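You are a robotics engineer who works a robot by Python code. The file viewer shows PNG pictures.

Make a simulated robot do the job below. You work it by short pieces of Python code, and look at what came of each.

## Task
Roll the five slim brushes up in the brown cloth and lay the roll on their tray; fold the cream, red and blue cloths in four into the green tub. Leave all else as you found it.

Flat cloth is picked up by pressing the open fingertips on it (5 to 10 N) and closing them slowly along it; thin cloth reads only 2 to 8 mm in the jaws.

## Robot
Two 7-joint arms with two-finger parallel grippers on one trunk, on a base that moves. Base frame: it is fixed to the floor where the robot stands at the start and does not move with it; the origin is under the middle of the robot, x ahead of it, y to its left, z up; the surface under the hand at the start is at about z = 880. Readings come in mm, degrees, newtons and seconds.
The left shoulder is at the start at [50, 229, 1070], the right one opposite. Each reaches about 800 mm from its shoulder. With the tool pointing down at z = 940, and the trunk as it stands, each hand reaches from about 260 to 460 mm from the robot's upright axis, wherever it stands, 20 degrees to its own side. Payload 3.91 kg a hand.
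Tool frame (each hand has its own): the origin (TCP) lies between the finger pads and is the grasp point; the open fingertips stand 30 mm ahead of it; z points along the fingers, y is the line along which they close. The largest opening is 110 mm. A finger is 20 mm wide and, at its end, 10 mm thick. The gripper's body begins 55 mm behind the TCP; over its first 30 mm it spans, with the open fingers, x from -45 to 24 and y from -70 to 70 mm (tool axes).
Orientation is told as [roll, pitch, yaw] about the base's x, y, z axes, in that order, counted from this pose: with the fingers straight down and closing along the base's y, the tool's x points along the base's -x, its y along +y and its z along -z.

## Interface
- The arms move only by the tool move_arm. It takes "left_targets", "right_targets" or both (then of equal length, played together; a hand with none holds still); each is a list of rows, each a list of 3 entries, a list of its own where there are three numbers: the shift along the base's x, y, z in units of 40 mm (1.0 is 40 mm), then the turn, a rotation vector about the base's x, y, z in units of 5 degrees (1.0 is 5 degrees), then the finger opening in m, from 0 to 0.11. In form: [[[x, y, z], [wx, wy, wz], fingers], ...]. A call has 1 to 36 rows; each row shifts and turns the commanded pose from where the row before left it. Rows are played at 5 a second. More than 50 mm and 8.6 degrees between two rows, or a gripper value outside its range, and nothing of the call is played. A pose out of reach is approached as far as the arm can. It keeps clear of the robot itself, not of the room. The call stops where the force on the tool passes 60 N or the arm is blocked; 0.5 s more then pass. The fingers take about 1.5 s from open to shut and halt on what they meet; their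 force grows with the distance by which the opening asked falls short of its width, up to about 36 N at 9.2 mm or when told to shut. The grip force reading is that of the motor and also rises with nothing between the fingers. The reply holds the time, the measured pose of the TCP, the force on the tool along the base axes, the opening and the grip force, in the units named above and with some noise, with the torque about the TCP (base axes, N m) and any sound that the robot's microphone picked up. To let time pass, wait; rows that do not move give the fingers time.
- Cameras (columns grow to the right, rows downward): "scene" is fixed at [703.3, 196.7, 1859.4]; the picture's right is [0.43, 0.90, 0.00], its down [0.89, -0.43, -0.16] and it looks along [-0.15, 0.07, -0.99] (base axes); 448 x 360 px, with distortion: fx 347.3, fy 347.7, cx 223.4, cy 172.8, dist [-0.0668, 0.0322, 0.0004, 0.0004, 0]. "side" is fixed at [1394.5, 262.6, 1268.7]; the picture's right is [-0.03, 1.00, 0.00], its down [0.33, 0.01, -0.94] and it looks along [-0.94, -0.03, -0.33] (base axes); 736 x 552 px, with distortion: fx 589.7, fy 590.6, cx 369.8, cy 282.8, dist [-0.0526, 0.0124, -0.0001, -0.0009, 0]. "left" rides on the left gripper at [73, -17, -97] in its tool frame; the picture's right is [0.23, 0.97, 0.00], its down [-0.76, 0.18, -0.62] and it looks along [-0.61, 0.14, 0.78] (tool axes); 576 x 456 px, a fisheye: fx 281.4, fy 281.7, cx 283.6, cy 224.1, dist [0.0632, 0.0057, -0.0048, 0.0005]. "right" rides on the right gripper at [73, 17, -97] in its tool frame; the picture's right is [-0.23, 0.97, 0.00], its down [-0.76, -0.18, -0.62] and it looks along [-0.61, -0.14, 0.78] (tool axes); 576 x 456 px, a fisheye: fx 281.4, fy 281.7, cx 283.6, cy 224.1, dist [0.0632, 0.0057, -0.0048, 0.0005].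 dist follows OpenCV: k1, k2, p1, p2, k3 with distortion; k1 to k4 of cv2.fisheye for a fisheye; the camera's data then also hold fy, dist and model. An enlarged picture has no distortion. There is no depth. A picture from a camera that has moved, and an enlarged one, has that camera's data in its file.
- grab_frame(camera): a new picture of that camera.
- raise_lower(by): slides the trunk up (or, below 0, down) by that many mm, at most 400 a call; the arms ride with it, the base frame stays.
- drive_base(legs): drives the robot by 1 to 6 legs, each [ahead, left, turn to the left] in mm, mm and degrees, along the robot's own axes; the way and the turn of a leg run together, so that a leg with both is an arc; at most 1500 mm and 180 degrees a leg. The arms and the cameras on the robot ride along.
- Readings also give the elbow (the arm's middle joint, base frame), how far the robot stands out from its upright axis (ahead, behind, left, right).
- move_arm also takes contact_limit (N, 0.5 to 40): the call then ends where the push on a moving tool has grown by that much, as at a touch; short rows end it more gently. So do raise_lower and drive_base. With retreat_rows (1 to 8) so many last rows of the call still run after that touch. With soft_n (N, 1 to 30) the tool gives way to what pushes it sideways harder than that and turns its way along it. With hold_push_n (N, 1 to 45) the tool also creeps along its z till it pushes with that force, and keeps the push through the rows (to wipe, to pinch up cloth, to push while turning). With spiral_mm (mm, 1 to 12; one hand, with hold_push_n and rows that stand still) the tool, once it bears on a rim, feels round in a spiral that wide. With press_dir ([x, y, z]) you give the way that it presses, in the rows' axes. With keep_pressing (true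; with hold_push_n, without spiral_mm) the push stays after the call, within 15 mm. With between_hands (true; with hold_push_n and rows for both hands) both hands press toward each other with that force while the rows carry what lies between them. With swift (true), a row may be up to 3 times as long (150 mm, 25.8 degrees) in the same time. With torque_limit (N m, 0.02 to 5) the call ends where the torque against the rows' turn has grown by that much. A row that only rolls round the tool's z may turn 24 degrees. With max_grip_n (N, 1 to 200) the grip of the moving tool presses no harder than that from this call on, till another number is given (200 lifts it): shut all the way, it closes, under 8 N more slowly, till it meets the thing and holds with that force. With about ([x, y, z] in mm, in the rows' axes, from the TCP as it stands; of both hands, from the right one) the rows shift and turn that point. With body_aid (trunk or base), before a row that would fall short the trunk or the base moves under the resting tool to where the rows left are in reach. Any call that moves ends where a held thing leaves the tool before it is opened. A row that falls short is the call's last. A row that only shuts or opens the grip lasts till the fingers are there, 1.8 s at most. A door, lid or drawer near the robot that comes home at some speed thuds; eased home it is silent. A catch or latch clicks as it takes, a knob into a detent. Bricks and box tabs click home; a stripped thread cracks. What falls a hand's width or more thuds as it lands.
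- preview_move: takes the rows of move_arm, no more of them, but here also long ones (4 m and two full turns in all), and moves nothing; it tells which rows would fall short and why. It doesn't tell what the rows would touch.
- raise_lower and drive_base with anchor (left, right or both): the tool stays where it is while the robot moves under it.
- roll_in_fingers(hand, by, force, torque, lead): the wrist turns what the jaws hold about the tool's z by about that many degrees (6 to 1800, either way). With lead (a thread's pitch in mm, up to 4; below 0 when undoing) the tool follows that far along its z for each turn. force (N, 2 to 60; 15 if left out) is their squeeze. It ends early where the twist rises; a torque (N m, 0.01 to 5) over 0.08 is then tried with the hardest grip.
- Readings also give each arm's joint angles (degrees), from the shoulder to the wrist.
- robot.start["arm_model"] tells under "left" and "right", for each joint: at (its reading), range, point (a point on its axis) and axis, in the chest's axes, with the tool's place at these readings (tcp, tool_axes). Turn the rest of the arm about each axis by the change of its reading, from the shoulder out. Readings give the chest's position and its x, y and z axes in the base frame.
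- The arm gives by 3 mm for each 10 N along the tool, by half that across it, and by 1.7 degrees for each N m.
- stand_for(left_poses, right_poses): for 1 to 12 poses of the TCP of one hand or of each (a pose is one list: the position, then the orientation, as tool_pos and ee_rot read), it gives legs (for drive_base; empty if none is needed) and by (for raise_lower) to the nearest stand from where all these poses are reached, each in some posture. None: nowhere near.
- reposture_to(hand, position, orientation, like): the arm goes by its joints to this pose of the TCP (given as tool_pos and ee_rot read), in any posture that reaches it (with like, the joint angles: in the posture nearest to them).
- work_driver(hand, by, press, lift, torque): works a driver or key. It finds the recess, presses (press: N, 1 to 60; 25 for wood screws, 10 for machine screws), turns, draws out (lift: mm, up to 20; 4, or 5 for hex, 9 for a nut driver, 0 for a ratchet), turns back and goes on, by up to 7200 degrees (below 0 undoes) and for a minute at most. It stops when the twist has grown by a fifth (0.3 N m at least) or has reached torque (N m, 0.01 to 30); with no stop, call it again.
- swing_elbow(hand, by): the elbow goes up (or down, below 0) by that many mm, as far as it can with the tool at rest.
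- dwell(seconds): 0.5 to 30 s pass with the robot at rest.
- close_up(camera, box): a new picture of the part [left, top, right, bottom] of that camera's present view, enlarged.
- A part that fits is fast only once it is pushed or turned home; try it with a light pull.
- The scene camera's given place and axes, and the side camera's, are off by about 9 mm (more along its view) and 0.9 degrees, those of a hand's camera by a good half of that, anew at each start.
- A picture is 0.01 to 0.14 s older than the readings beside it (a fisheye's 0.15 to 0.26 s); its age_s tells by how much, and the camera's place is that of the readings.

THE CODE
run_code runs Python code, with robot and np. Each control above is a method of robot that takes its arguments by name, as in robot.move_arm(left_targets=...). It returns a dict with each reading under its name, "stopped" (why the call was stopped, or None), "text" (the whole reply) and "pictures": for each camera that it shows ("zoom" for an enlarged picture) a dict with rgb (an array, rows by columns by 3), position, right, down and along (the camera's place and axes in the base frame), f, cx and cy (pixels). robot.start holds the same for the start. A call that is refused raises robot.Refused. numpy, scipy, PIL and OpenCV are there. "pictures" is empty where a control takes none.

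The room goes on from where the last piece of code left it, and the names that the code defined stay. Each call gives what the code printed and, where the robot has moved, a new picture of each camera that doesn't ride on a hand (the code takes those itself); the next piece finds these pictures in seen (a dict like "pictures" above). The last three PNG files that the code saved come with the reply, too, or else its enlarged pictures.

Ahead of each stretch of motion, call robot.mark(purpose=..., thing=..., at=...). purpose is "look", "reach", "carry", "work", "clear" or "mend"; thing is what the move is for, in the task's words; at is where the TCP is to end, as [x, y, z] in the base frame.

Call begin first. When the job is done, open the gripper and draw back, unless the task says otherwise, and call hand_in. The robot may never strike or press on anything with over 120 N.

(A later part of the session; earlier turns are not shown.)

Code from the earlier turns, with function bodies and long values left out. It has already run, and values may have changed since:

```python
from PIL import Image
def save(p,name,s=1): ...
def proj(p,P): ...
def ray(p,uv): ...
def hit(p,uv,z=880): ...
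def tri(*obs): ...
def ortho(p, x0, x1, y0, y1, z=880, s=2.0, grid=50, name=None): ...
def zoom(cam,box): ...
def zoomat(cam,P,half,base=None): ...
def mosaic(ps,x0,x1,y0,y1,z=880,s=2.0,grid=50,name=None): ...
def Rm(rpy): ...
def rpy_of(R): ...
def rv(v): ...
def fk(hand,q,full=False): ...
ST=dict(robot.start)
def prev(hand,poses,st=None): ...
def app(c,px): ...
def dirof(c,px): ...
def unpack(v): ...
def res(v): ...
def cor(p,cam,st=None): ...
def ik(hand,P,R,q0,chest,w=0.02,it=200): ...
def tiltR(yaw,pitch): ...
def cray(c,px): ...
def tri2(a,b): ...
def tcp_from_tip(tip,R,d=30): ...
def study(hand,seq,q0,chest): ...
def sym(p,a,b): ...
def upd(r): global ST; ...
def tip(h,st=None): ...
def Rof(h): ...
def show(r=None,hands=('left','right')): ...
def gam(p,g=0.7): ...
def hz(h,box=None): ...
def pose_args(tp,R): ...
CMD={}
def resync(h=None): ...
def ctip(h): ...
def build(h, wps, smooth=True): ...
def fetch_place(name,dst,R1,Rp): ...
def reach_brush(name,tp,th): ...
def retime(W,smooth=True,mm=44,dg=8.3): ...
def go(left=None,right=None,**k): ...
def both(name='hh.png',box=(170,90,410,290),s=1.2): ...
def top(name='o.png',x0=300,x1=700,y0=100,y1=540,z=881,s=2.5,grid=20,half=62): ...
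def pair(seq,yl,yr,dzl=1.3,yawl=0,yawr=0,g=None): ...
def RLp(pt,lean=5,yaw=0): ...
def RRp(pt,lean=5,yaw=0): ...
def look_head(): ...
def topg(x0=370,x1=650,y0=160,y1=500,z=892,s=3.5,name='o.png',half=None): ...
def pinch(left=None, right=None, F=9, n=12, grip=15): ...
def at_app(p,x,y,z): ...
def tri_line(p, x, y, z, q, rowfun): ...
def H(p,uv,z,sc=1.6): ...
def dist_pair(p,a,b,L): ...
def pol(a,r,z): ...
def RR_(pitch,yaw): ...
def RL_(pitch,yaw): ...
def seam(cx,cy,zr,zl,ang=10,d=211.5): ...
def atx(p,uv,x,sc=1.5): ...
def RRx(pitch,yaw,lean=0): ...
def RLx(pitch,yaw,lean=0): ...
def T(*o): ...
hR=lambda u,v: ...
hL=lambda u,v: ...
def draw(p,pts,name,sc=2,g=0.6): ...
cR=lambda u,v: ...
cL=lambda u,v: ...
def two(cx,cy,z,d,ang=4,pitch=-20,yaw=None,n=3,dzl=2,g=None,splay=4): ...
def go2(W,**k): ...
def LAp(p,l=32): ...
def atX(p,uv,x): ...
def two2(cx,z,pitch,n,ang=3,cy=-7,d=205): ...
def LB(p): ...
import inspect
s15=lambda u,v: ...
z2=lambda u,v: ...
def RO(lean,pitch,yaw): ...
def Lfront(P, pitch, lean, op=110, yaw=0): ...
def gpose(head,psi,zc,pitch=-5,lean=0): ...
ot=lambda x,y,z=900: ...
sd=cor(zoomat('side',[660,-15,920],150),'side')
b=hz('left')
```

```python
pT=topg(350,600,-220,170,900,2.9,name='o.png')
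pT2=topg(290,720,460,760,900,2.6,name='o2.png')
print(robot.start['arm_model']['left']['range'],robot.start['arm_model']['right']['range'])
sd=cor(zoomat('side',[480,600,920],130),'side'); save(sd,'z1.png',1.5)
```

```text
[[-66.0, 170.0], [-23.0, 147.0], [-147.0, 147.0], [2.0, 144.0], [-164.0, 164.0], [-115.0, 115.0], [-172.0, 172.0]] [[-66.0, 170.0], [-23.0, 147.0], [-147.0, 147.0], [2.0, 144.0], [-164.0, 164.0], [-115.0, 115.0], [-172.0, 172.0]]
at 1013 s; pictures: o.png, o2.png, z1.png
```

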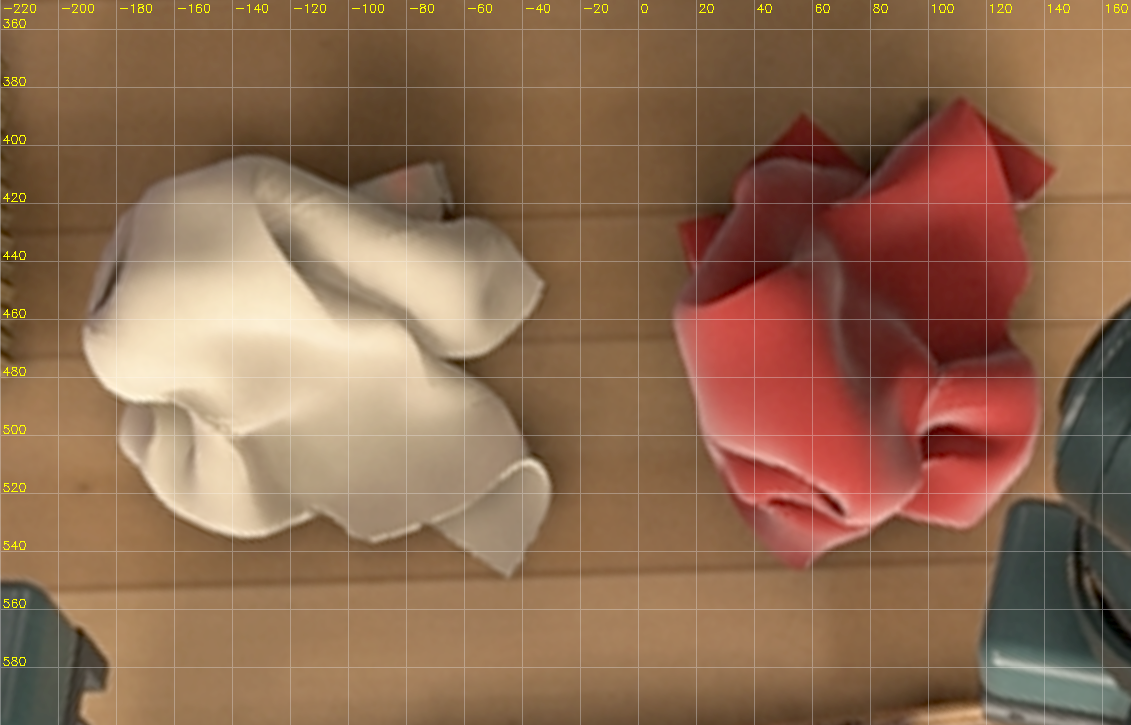

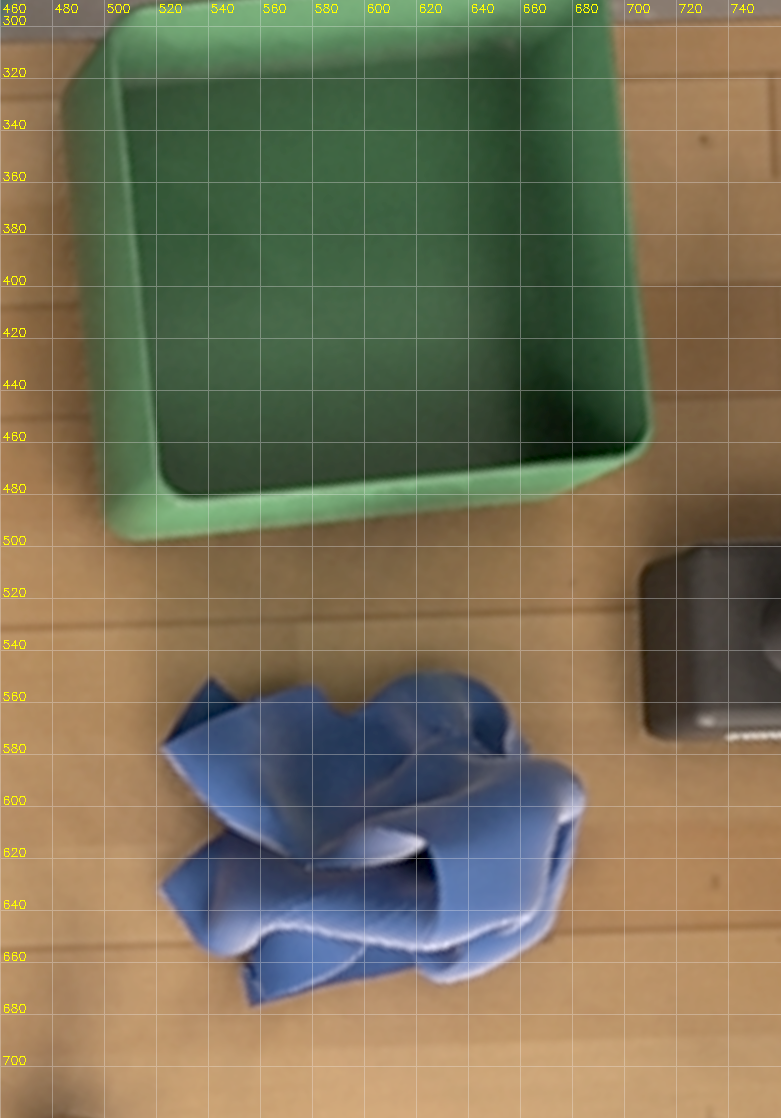

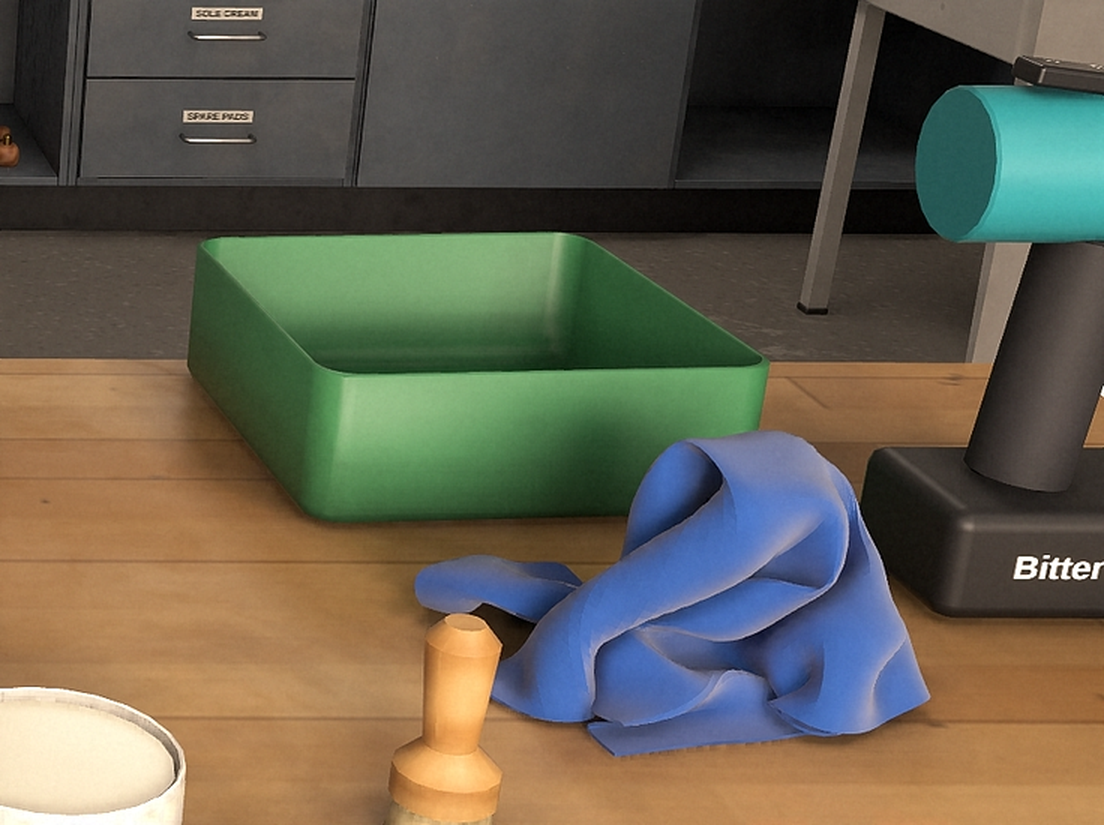

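```python
pT=topg(300,850,-300,800,885,1.2,name='o.png')
sd=cor(zoomat('side',[480,250,900],520),'side'); save(sd,'z1.png',1.5)
print(tip('left'),tip('right'))
import inspect
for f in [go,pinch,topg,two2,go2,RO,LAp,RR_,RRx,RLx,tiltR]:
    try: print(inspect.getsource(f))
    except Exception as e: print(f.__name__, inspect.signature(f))
```

```text
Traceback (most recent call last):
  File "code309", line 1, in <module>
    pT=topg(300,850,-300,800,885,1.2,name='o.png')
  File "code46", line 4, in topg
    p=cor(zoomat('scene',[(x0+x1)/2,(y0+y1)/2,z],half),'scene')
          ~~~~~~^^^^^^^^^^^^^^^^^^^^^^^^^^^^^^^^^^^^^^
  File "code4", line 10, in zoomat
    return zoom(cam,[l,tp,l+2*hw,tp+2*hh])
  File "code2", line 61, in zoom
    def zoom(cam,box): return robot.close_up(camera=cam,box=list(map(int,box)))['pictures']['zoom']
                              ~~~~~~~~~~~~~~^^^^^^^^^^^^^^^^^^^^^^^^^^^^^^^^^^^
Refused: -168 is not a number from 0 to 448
at 1013 s; pictures: none, as the robot has not moved
```

```python
pT=topg(300,720,-220,260,885,2.0,name='o.png')
pT2=topg(300,760,300,760,885,2.0,name='o2.png')
sd=cor(robot.grab_frame(camera='side')['pictures']['side'],'side'); save(sd,'z1.png',1.5)
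print(tip('left'),tip('right'))
```

```text
[ 639.7  189.2 1030.7] [ 660.6 -150.5 1039.6]
at 1013 s; pictures: o.png, o2.png, z1.png
```

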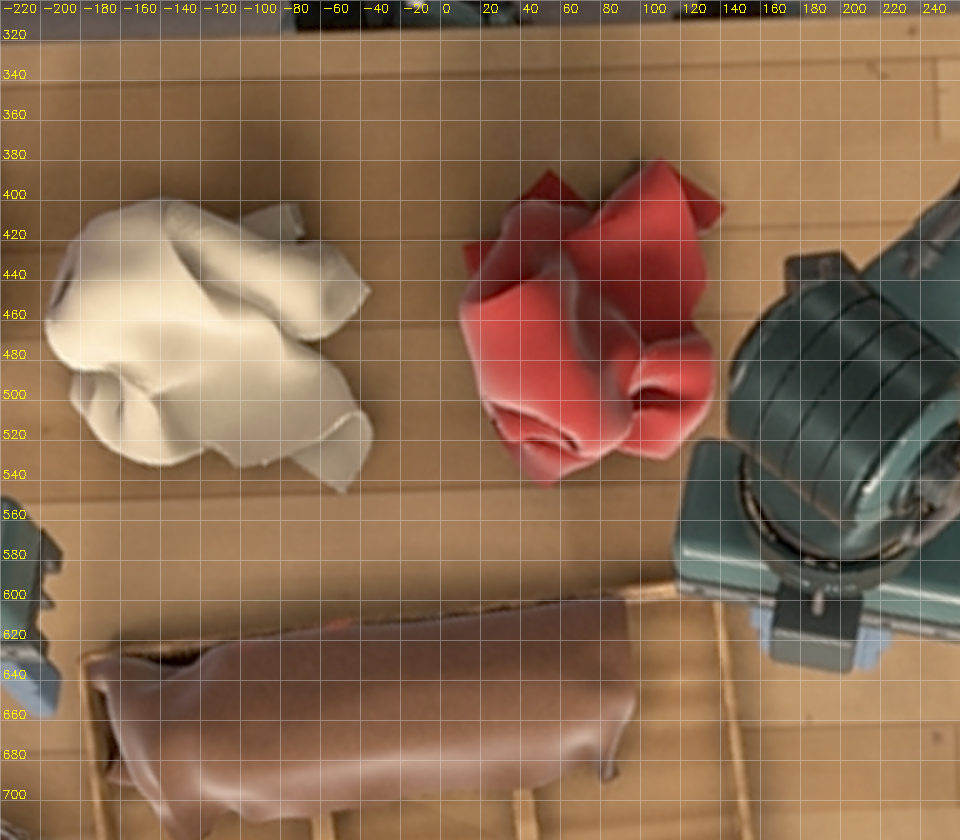

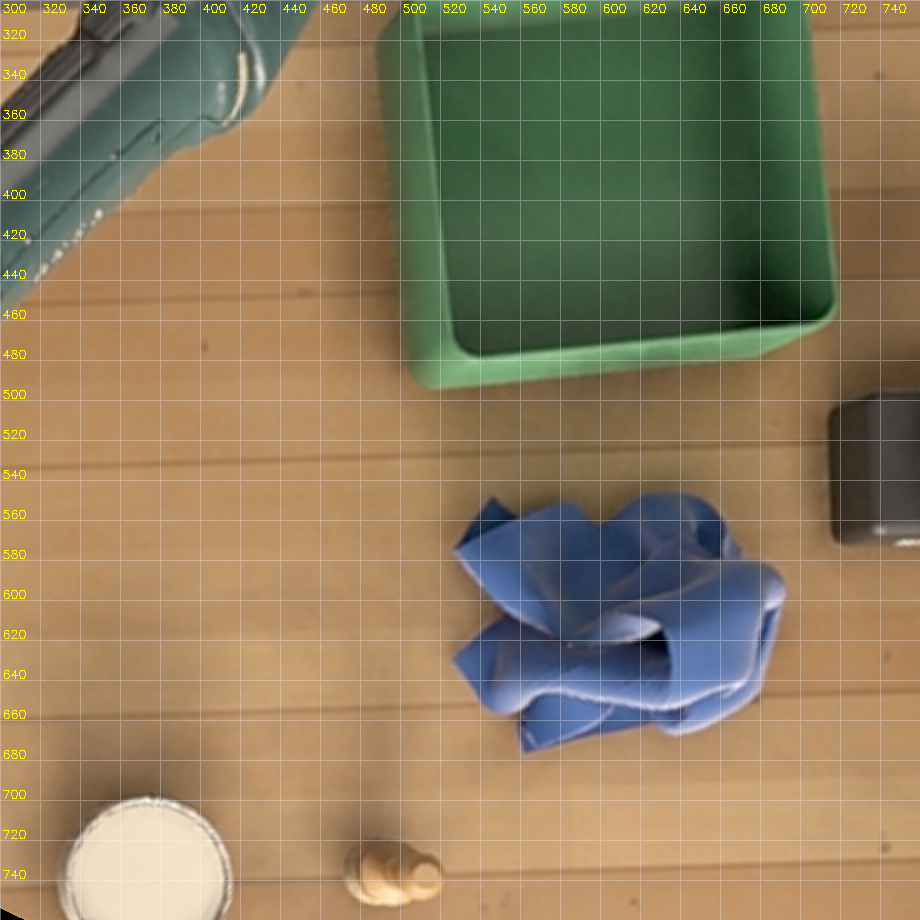

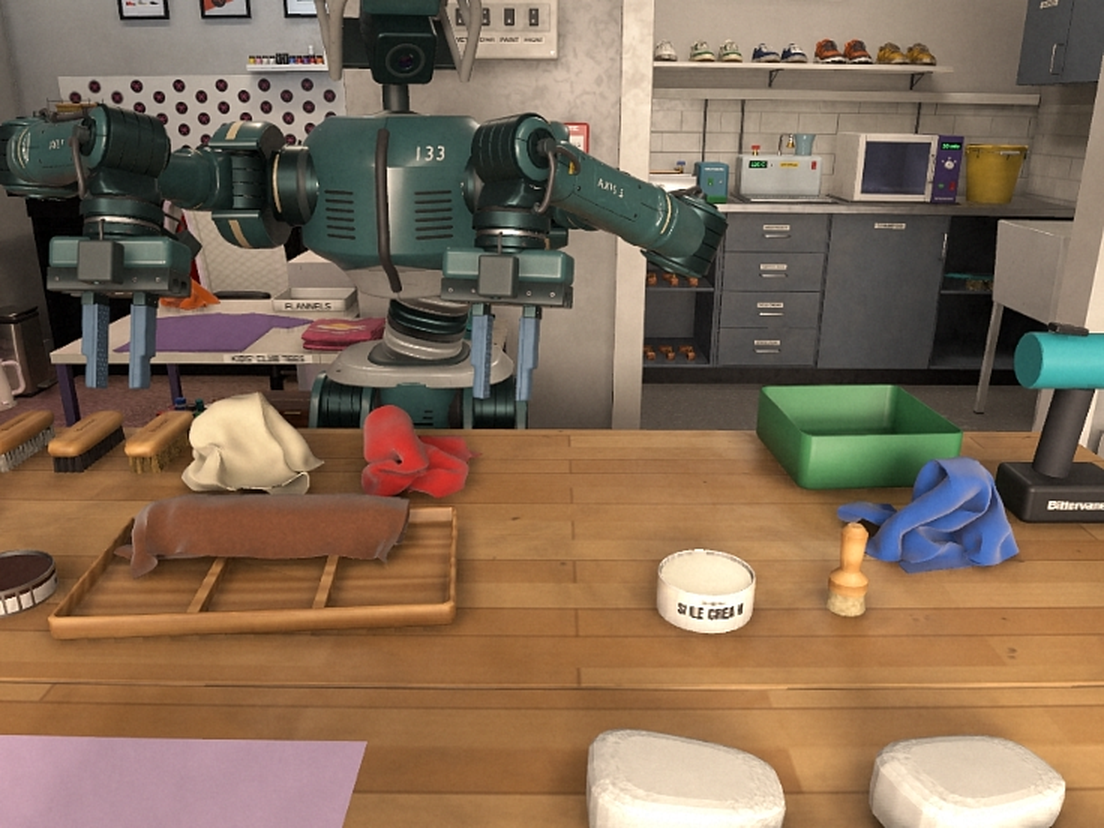

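```python
import time
pT=topg(385,575,-205,-5,890,5.0,name='o.png',half=40)
sd=cor(zoomat('side',[480,-100,915],62),'side'); save(sd,'z1.png',1.5)
print(ST['left_elbow'] if 'left_elbow' in ST else [k for k in ST])
```

```text
[355.0, 377.8, 1142.1]
at 1013 s; pictures: o.png, z1.png
```

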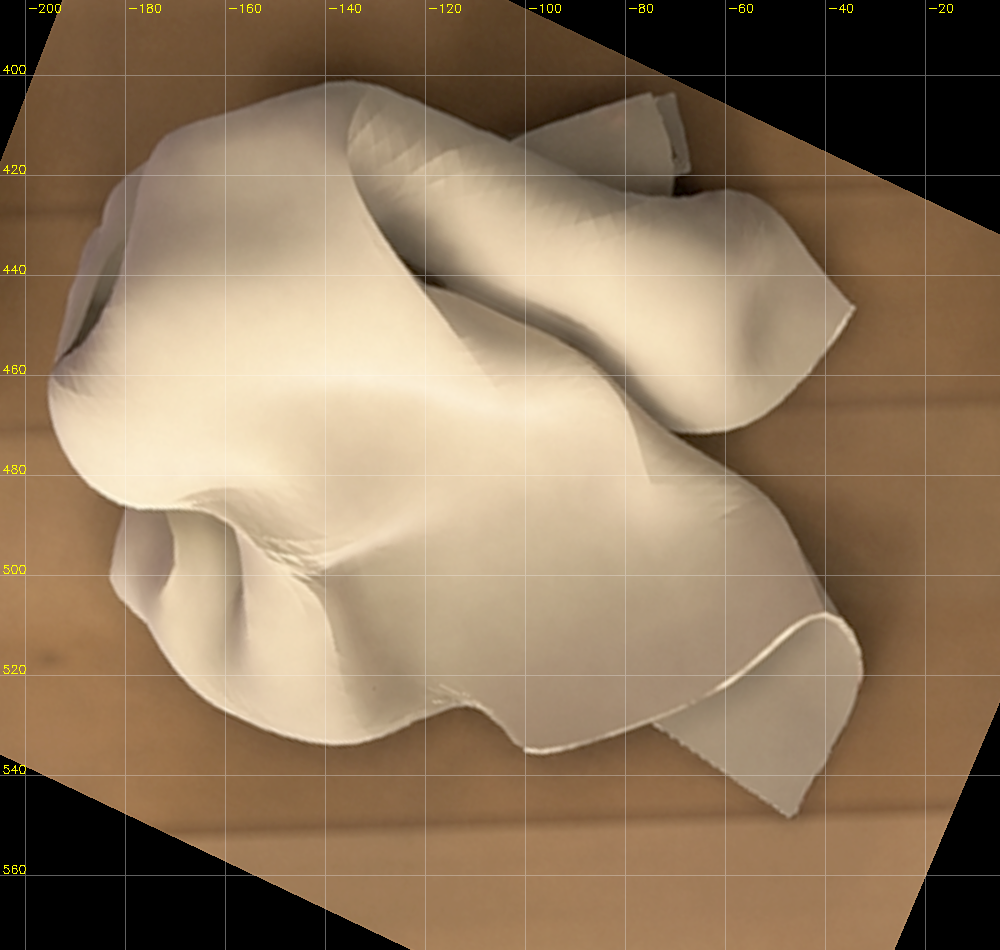

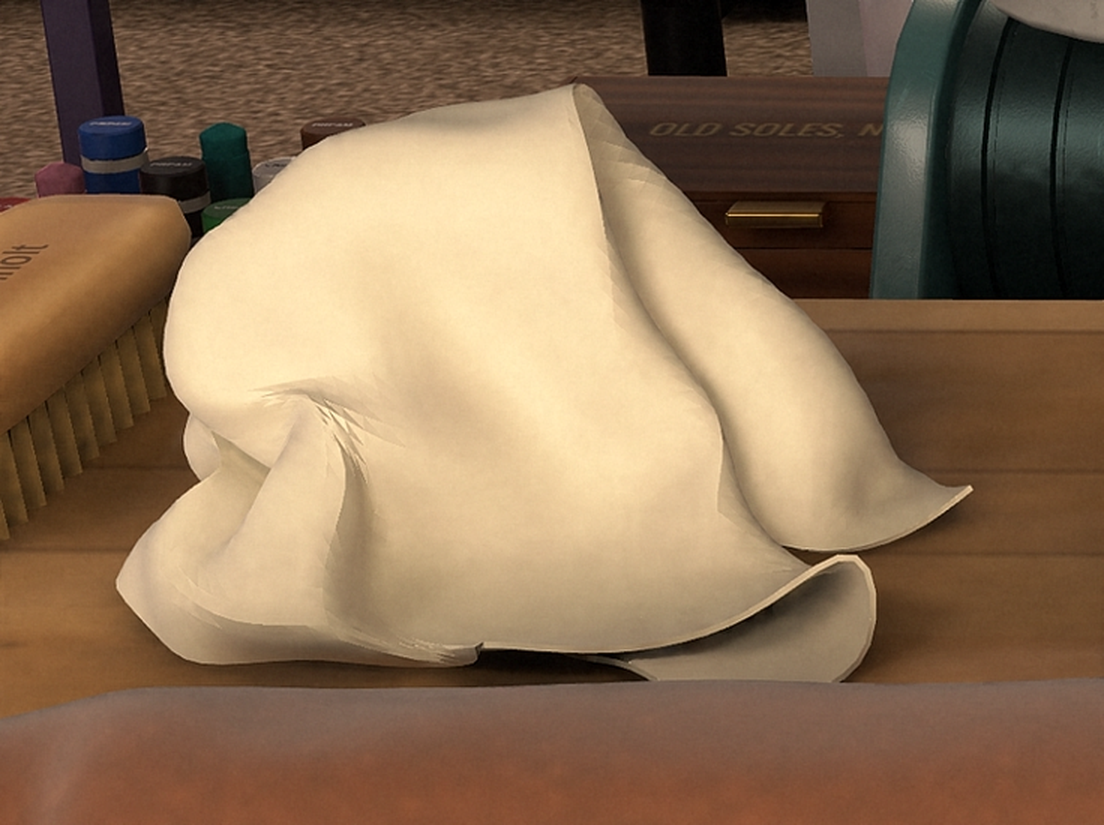

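```python
pTc,sdc=pT,sd
def s15(u,v): return (u/1.5,v/1.5)
pT=pTc
print('B',T((pTc,ot(446.5,-34,890)),(sdc,s15(971,487))))
pT=topg(370,560,0,160,890,5.0,name='o.png',half=40)
sd=cor(zoomat('side',[470,80,915],62),'side'); save(sd,'z1.png',1.5)
```

```text
B (array([445.6, -35.1, 886.4]), [0.3, 0.3])
at 1013 s; pictures: o.png, z1.png
```

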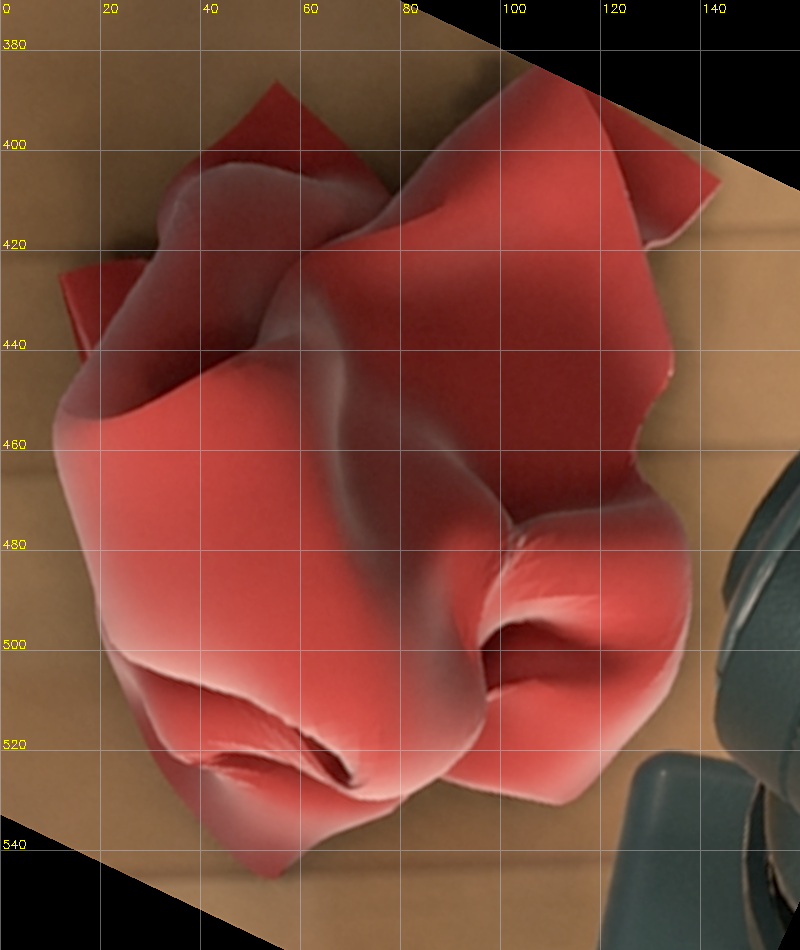

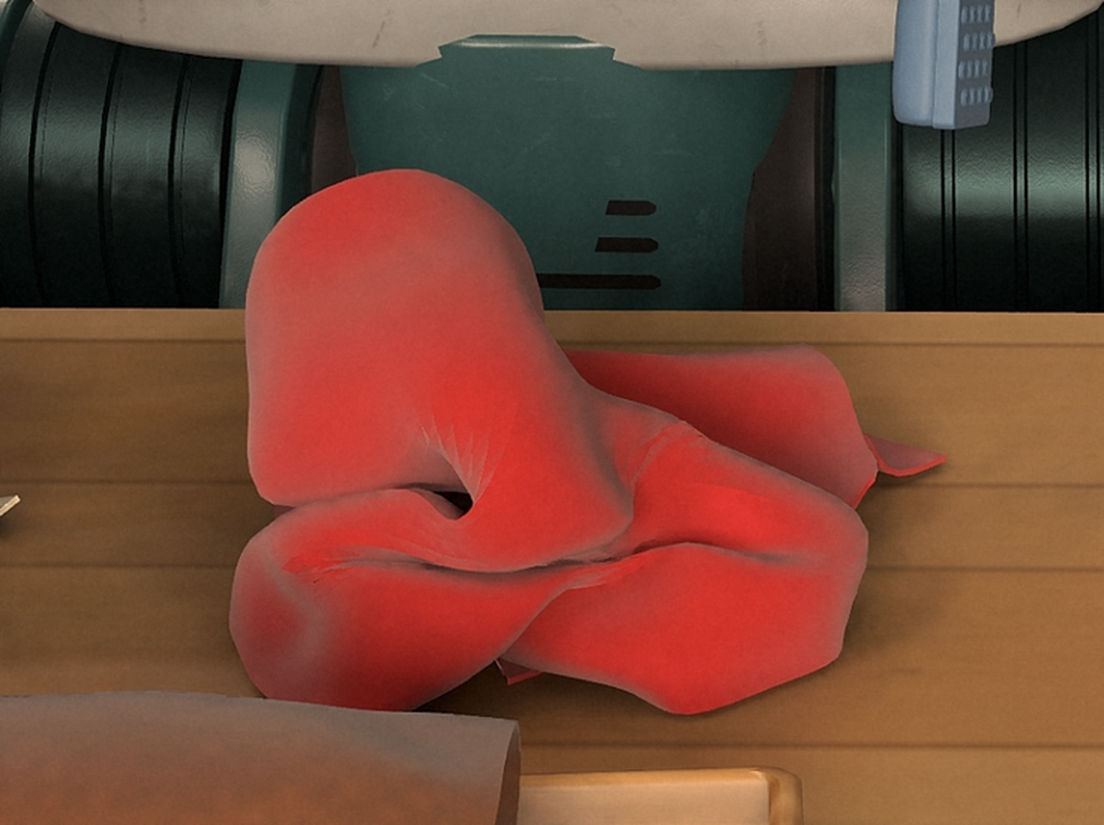

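```python
resync()
for h in CMD: CMD[h][2]=30
robot.mark(purpose='reach',thing='cream cloth',at=[446,-58,915])
r=go(right=[([520,-85,1025],RRx(-8,-35),46,5),([447,-56,960],RRx(0,0),58,5)])
pR=hz('right',(130,60,430,360)); save(pR,'z2.png',1.6)
sd=cor(zoomat('side',[450,-70,930],62),'side'); save(sd,'z1.png',1.5)
print(tip('right'),ST['right_joint angles'])
```

```text
t 1016.3 stopped: None {}
  right tip [446.8 -56.8 960.2] rot [-0.1, 0.1, 90.1] F [0.1, -0.2, -0.2] gap 56.4 grip 0.1 q [ 95  26 -94 106  94 -87 -10]
[446.8 -56.8 960.2] [94.8, 26.4, -93.9, 106.4, 93.5, -87.1, -10.1]
at 1016 s; pictures: scene, side, z2.png, z1.png
```

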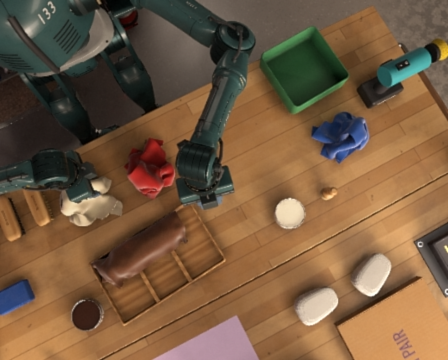

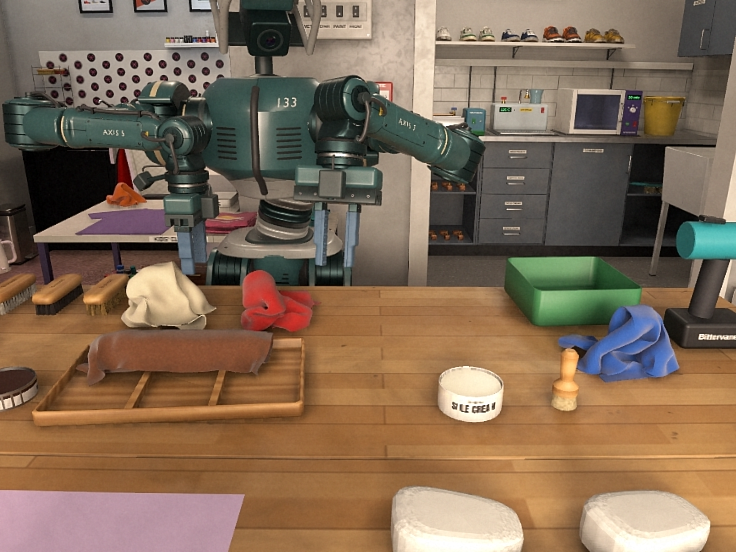

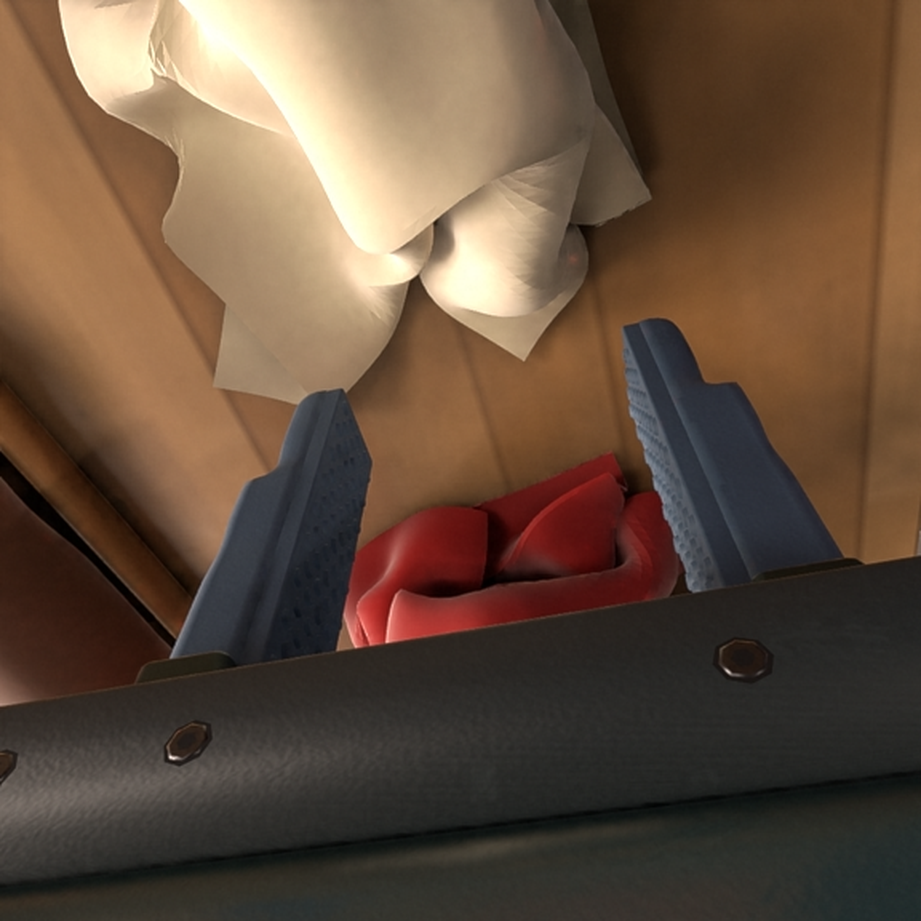

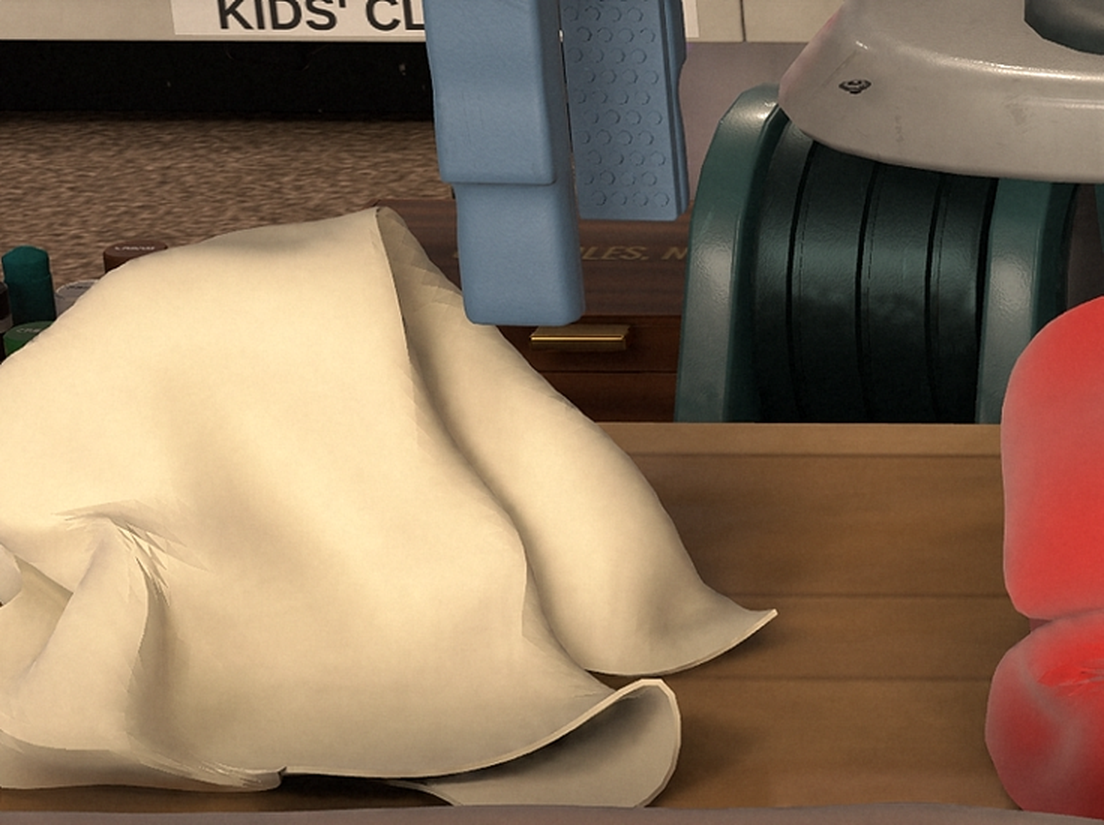

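```python
robot.mark(purpose='reach',thing='cream cloth corner',at=[446,-57,914])
r=go(right=[([446,-57,884],RRx(0,0),54,4)])
r=go(right=[(None,None,0,2)])
robot.mark(purpose='carry',thing='cream cloth',at=[450,-60,1010])
r=go(right=[([448,-57,980],RRx(-8,0),0,5)])
pR=hz('right',(130,60,430,360)); save(pR,'z2.png',1.6)
sd=cor(zoomat('side',[450,-70,940],62),'side'); save(sd,'z1.png',1.5)
```

```text
t 1017.8 stopped: None {}
  right tip [446.1 -57.1 884.2] rot [0.0, 0.1, 90.1] F [0.7, -0.3, 0.7] gap 53.4 grip 0.0 q [  88   26 -100  105   85  -80  -10]
t 1020.0 stopped: None {}
  right tip [446.1 -57.2 884.3] rot [-0.2, 0.2, 90.1] F [0.3, -0.2, 2.3] gap 3.4 grip 35.7 q [  88   26 -100  105   85  -80  -10]
t 1021.5 stopped: None {}
  right tip [447.7 -57.5 980.2] rot [-7.8, 0.1, 90.1] F [0.1, 0.1, -0.4] gap 3.4 grip 36.1 q [ 98  28 -93 112  88 -87  -5]
at 1022 s; pictures: scene, side, z2.png, z1.png
```

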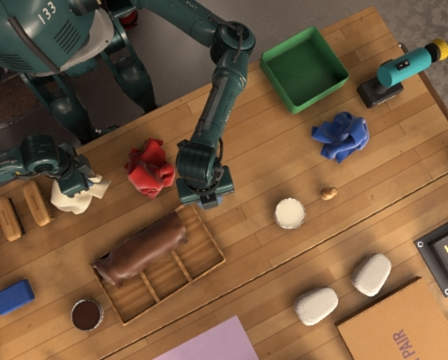

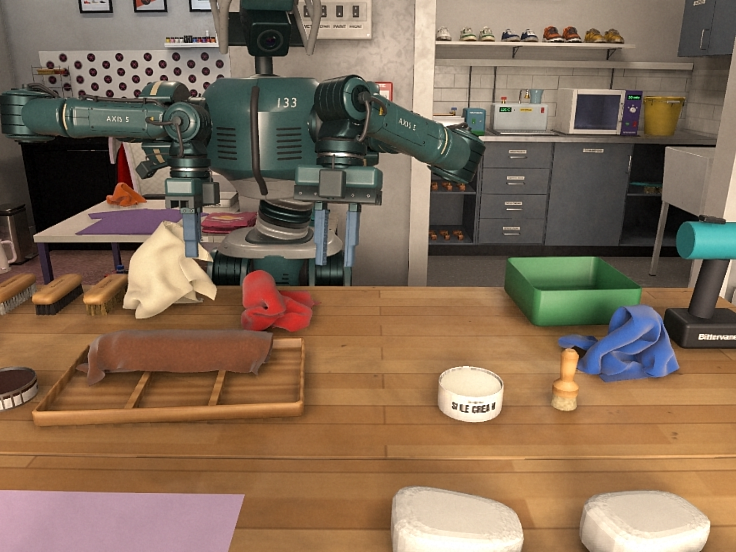

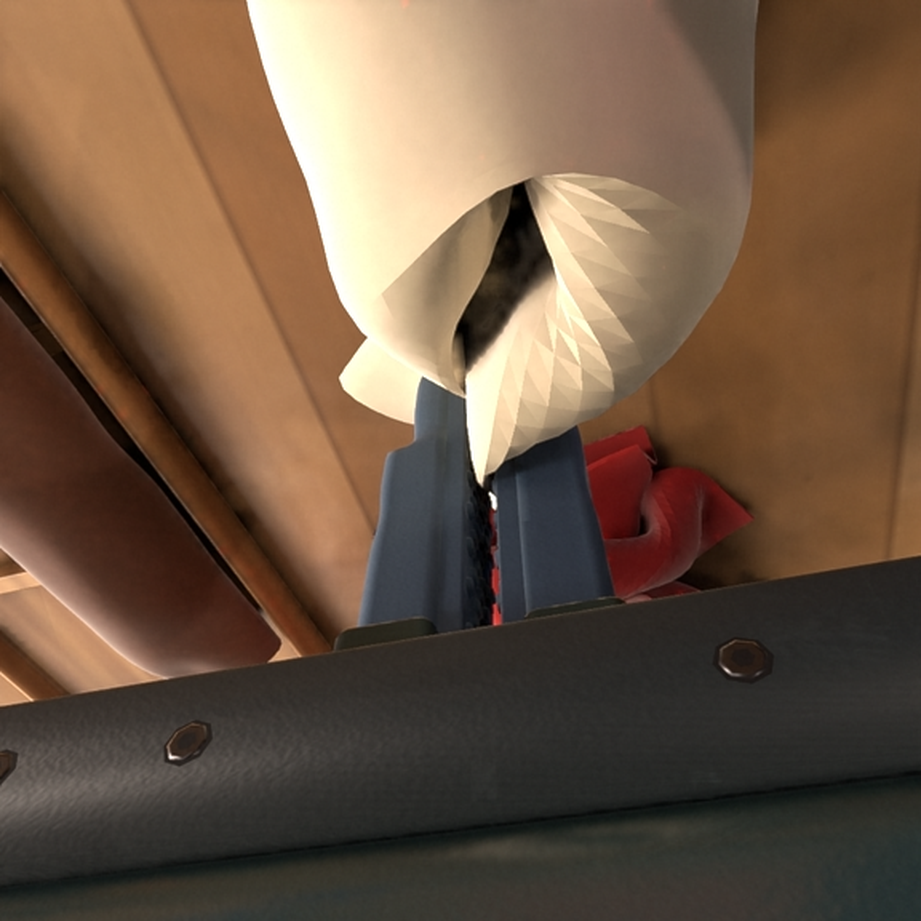

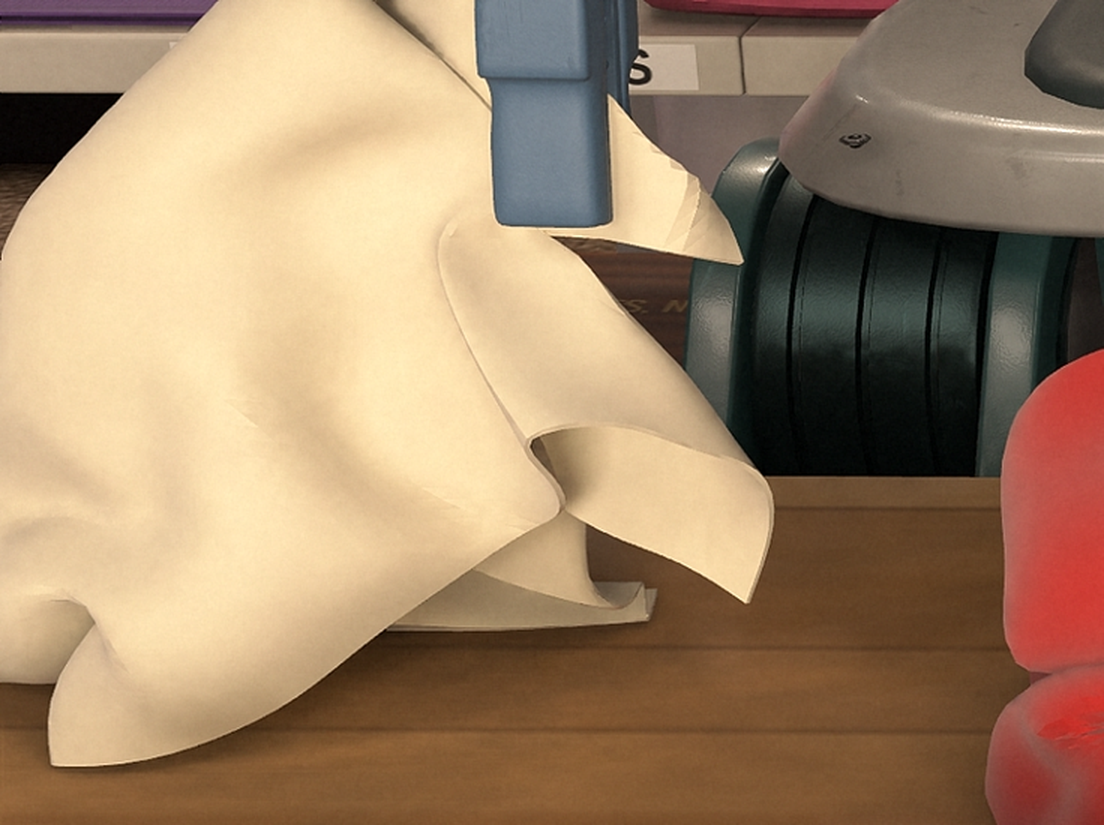

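```python
robot.mark(purpose='carry',thing='cream cloth',at=[470,-70,1270])
r=go(right=[([480,-70,1240],RRx(-30,0,0),0,9)])
pR=hz('right'); save(pR,'z2.png',1.6)
sd=cor(zoomat('side',[480,-80,1080],150),'side'); save(sd,'z1.png',1.5)
```

```text
t 1024.0 stopped: None {}
  right tip [ 480.4  -70.3 1239.7] rot [-30.1, 0.1, 90.2] F [0.0, -0.5, -0.8] gap 3.4 grip 36.3 q [ 123   27  -79  102   96 -102  -14]
at 1025 s; pictures: scene, side, z2.png, z1.png
```

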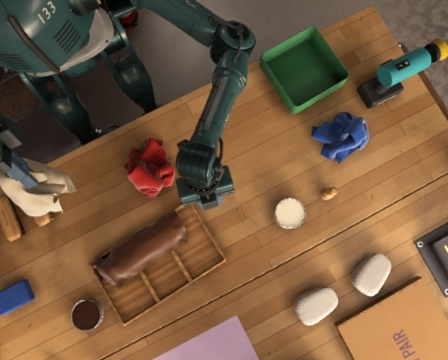

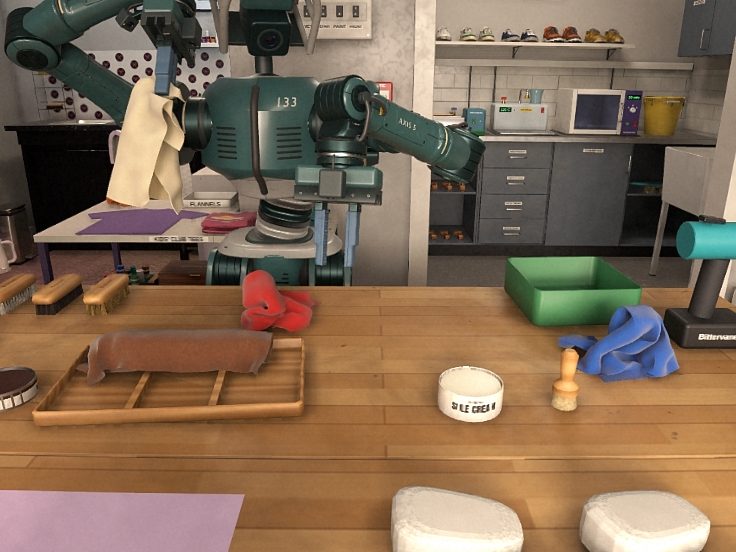

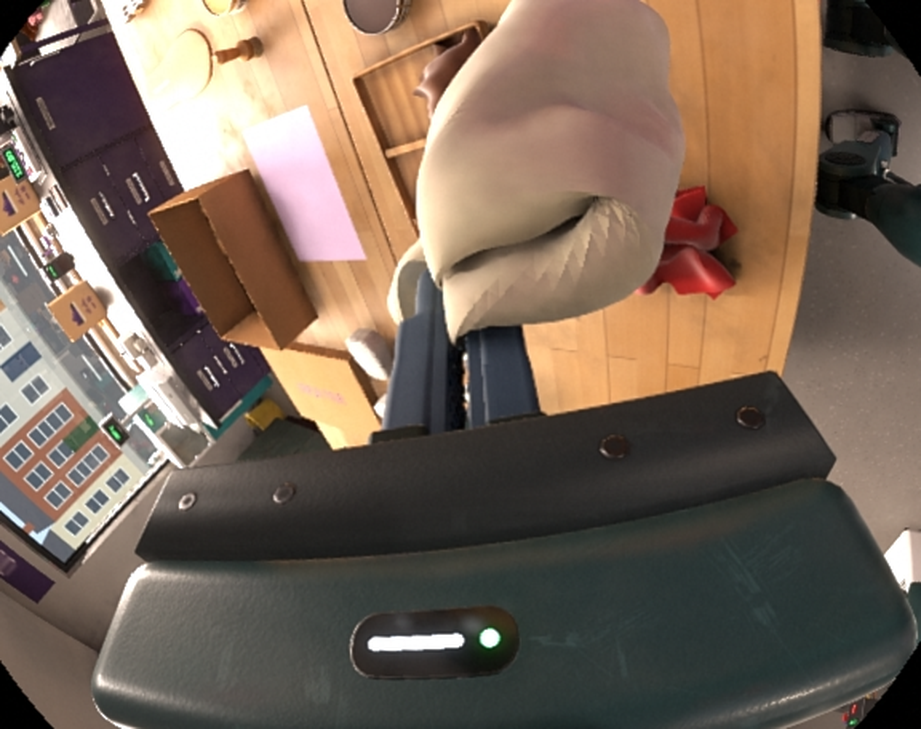

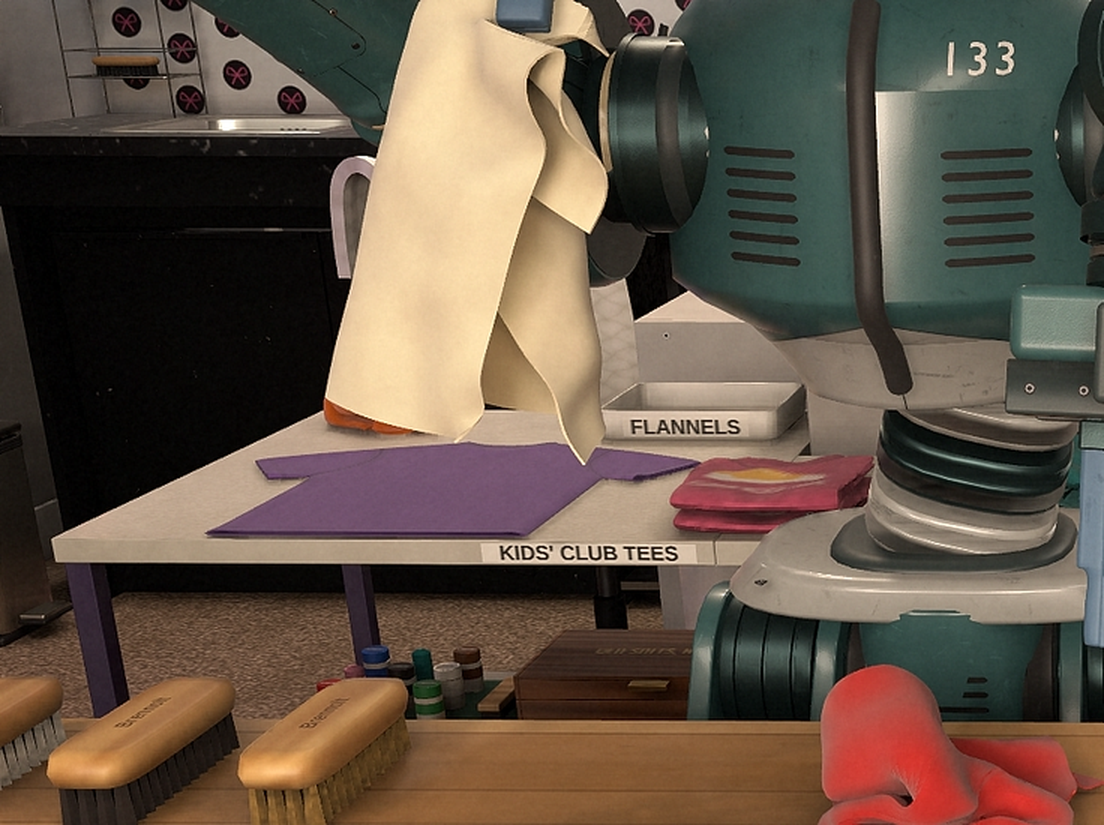

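```python
robot.mark(purpose='carry',thing='cream cloth',at=[480,227,1270])
r=robot.drive_base(legs=[[-2,297,0]]); upd(r); resync(); CMD['right'][2]=0; CMD['left'][2]=30
print(r['text'][:1500])
sd=cor(zoomat('side',[470,220,1150],115),'side'); save(sd,'z1.png',1.5)
pS=cor(zoomat('scene',[470,220,1130],60),'scene'); save(pS,'o.png',2)
```

```text
time_s: 1027.9
left_tool_pos: [624.9, 483.7, 1057.4]
left_ee_rot: [0.2, -15.1, -10.2]
left_contact_force: [-0.5, 1.4, -0.2]
left_moment: [-0.17, -0.07, -0.03]
left_finger_gap: 28.6
left_grasp_force: 0.1
left_joint angles: [82.0, 33.2, -63.9, 79.5, 70.6, -97.0, 30.8]
left_elbow: [355.0, 671.0, 1143.0]
right_tool_pos: [463.0, 216.0, 1265.1]
right_ee_rot: [-30.1, 0.1, 90.0]
right_contact_force: [0.5, -0.3, -0.4]
right_moment: [0.03, 0.09, 0.0]
right_finger_gap: 3.4
right_grasp_force: 36.0
right_joint angles: [123.5, 26.9, -79.1, 102.4, 95.6, -101.5, -13.7]
right_elbow: [322.0, -64.1, 1331.9]
trunk travel left (down, up): [-391.0, 112.0]
robot x, y, heading: [43.5, 288.7, -0.4]
stands out: [620.0, 300.0, 460.0, 410.0]
chest position: [36.1, 287.7, 1171.5]
chest axes: [[1.0, -0.002, 0.0], [0.002, 1.0, 0.0003], [0.0, -0.0003, 1.0]]
stops so far: 1
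at 1029 s; pictures: scene, side, z1.png, o.png
```

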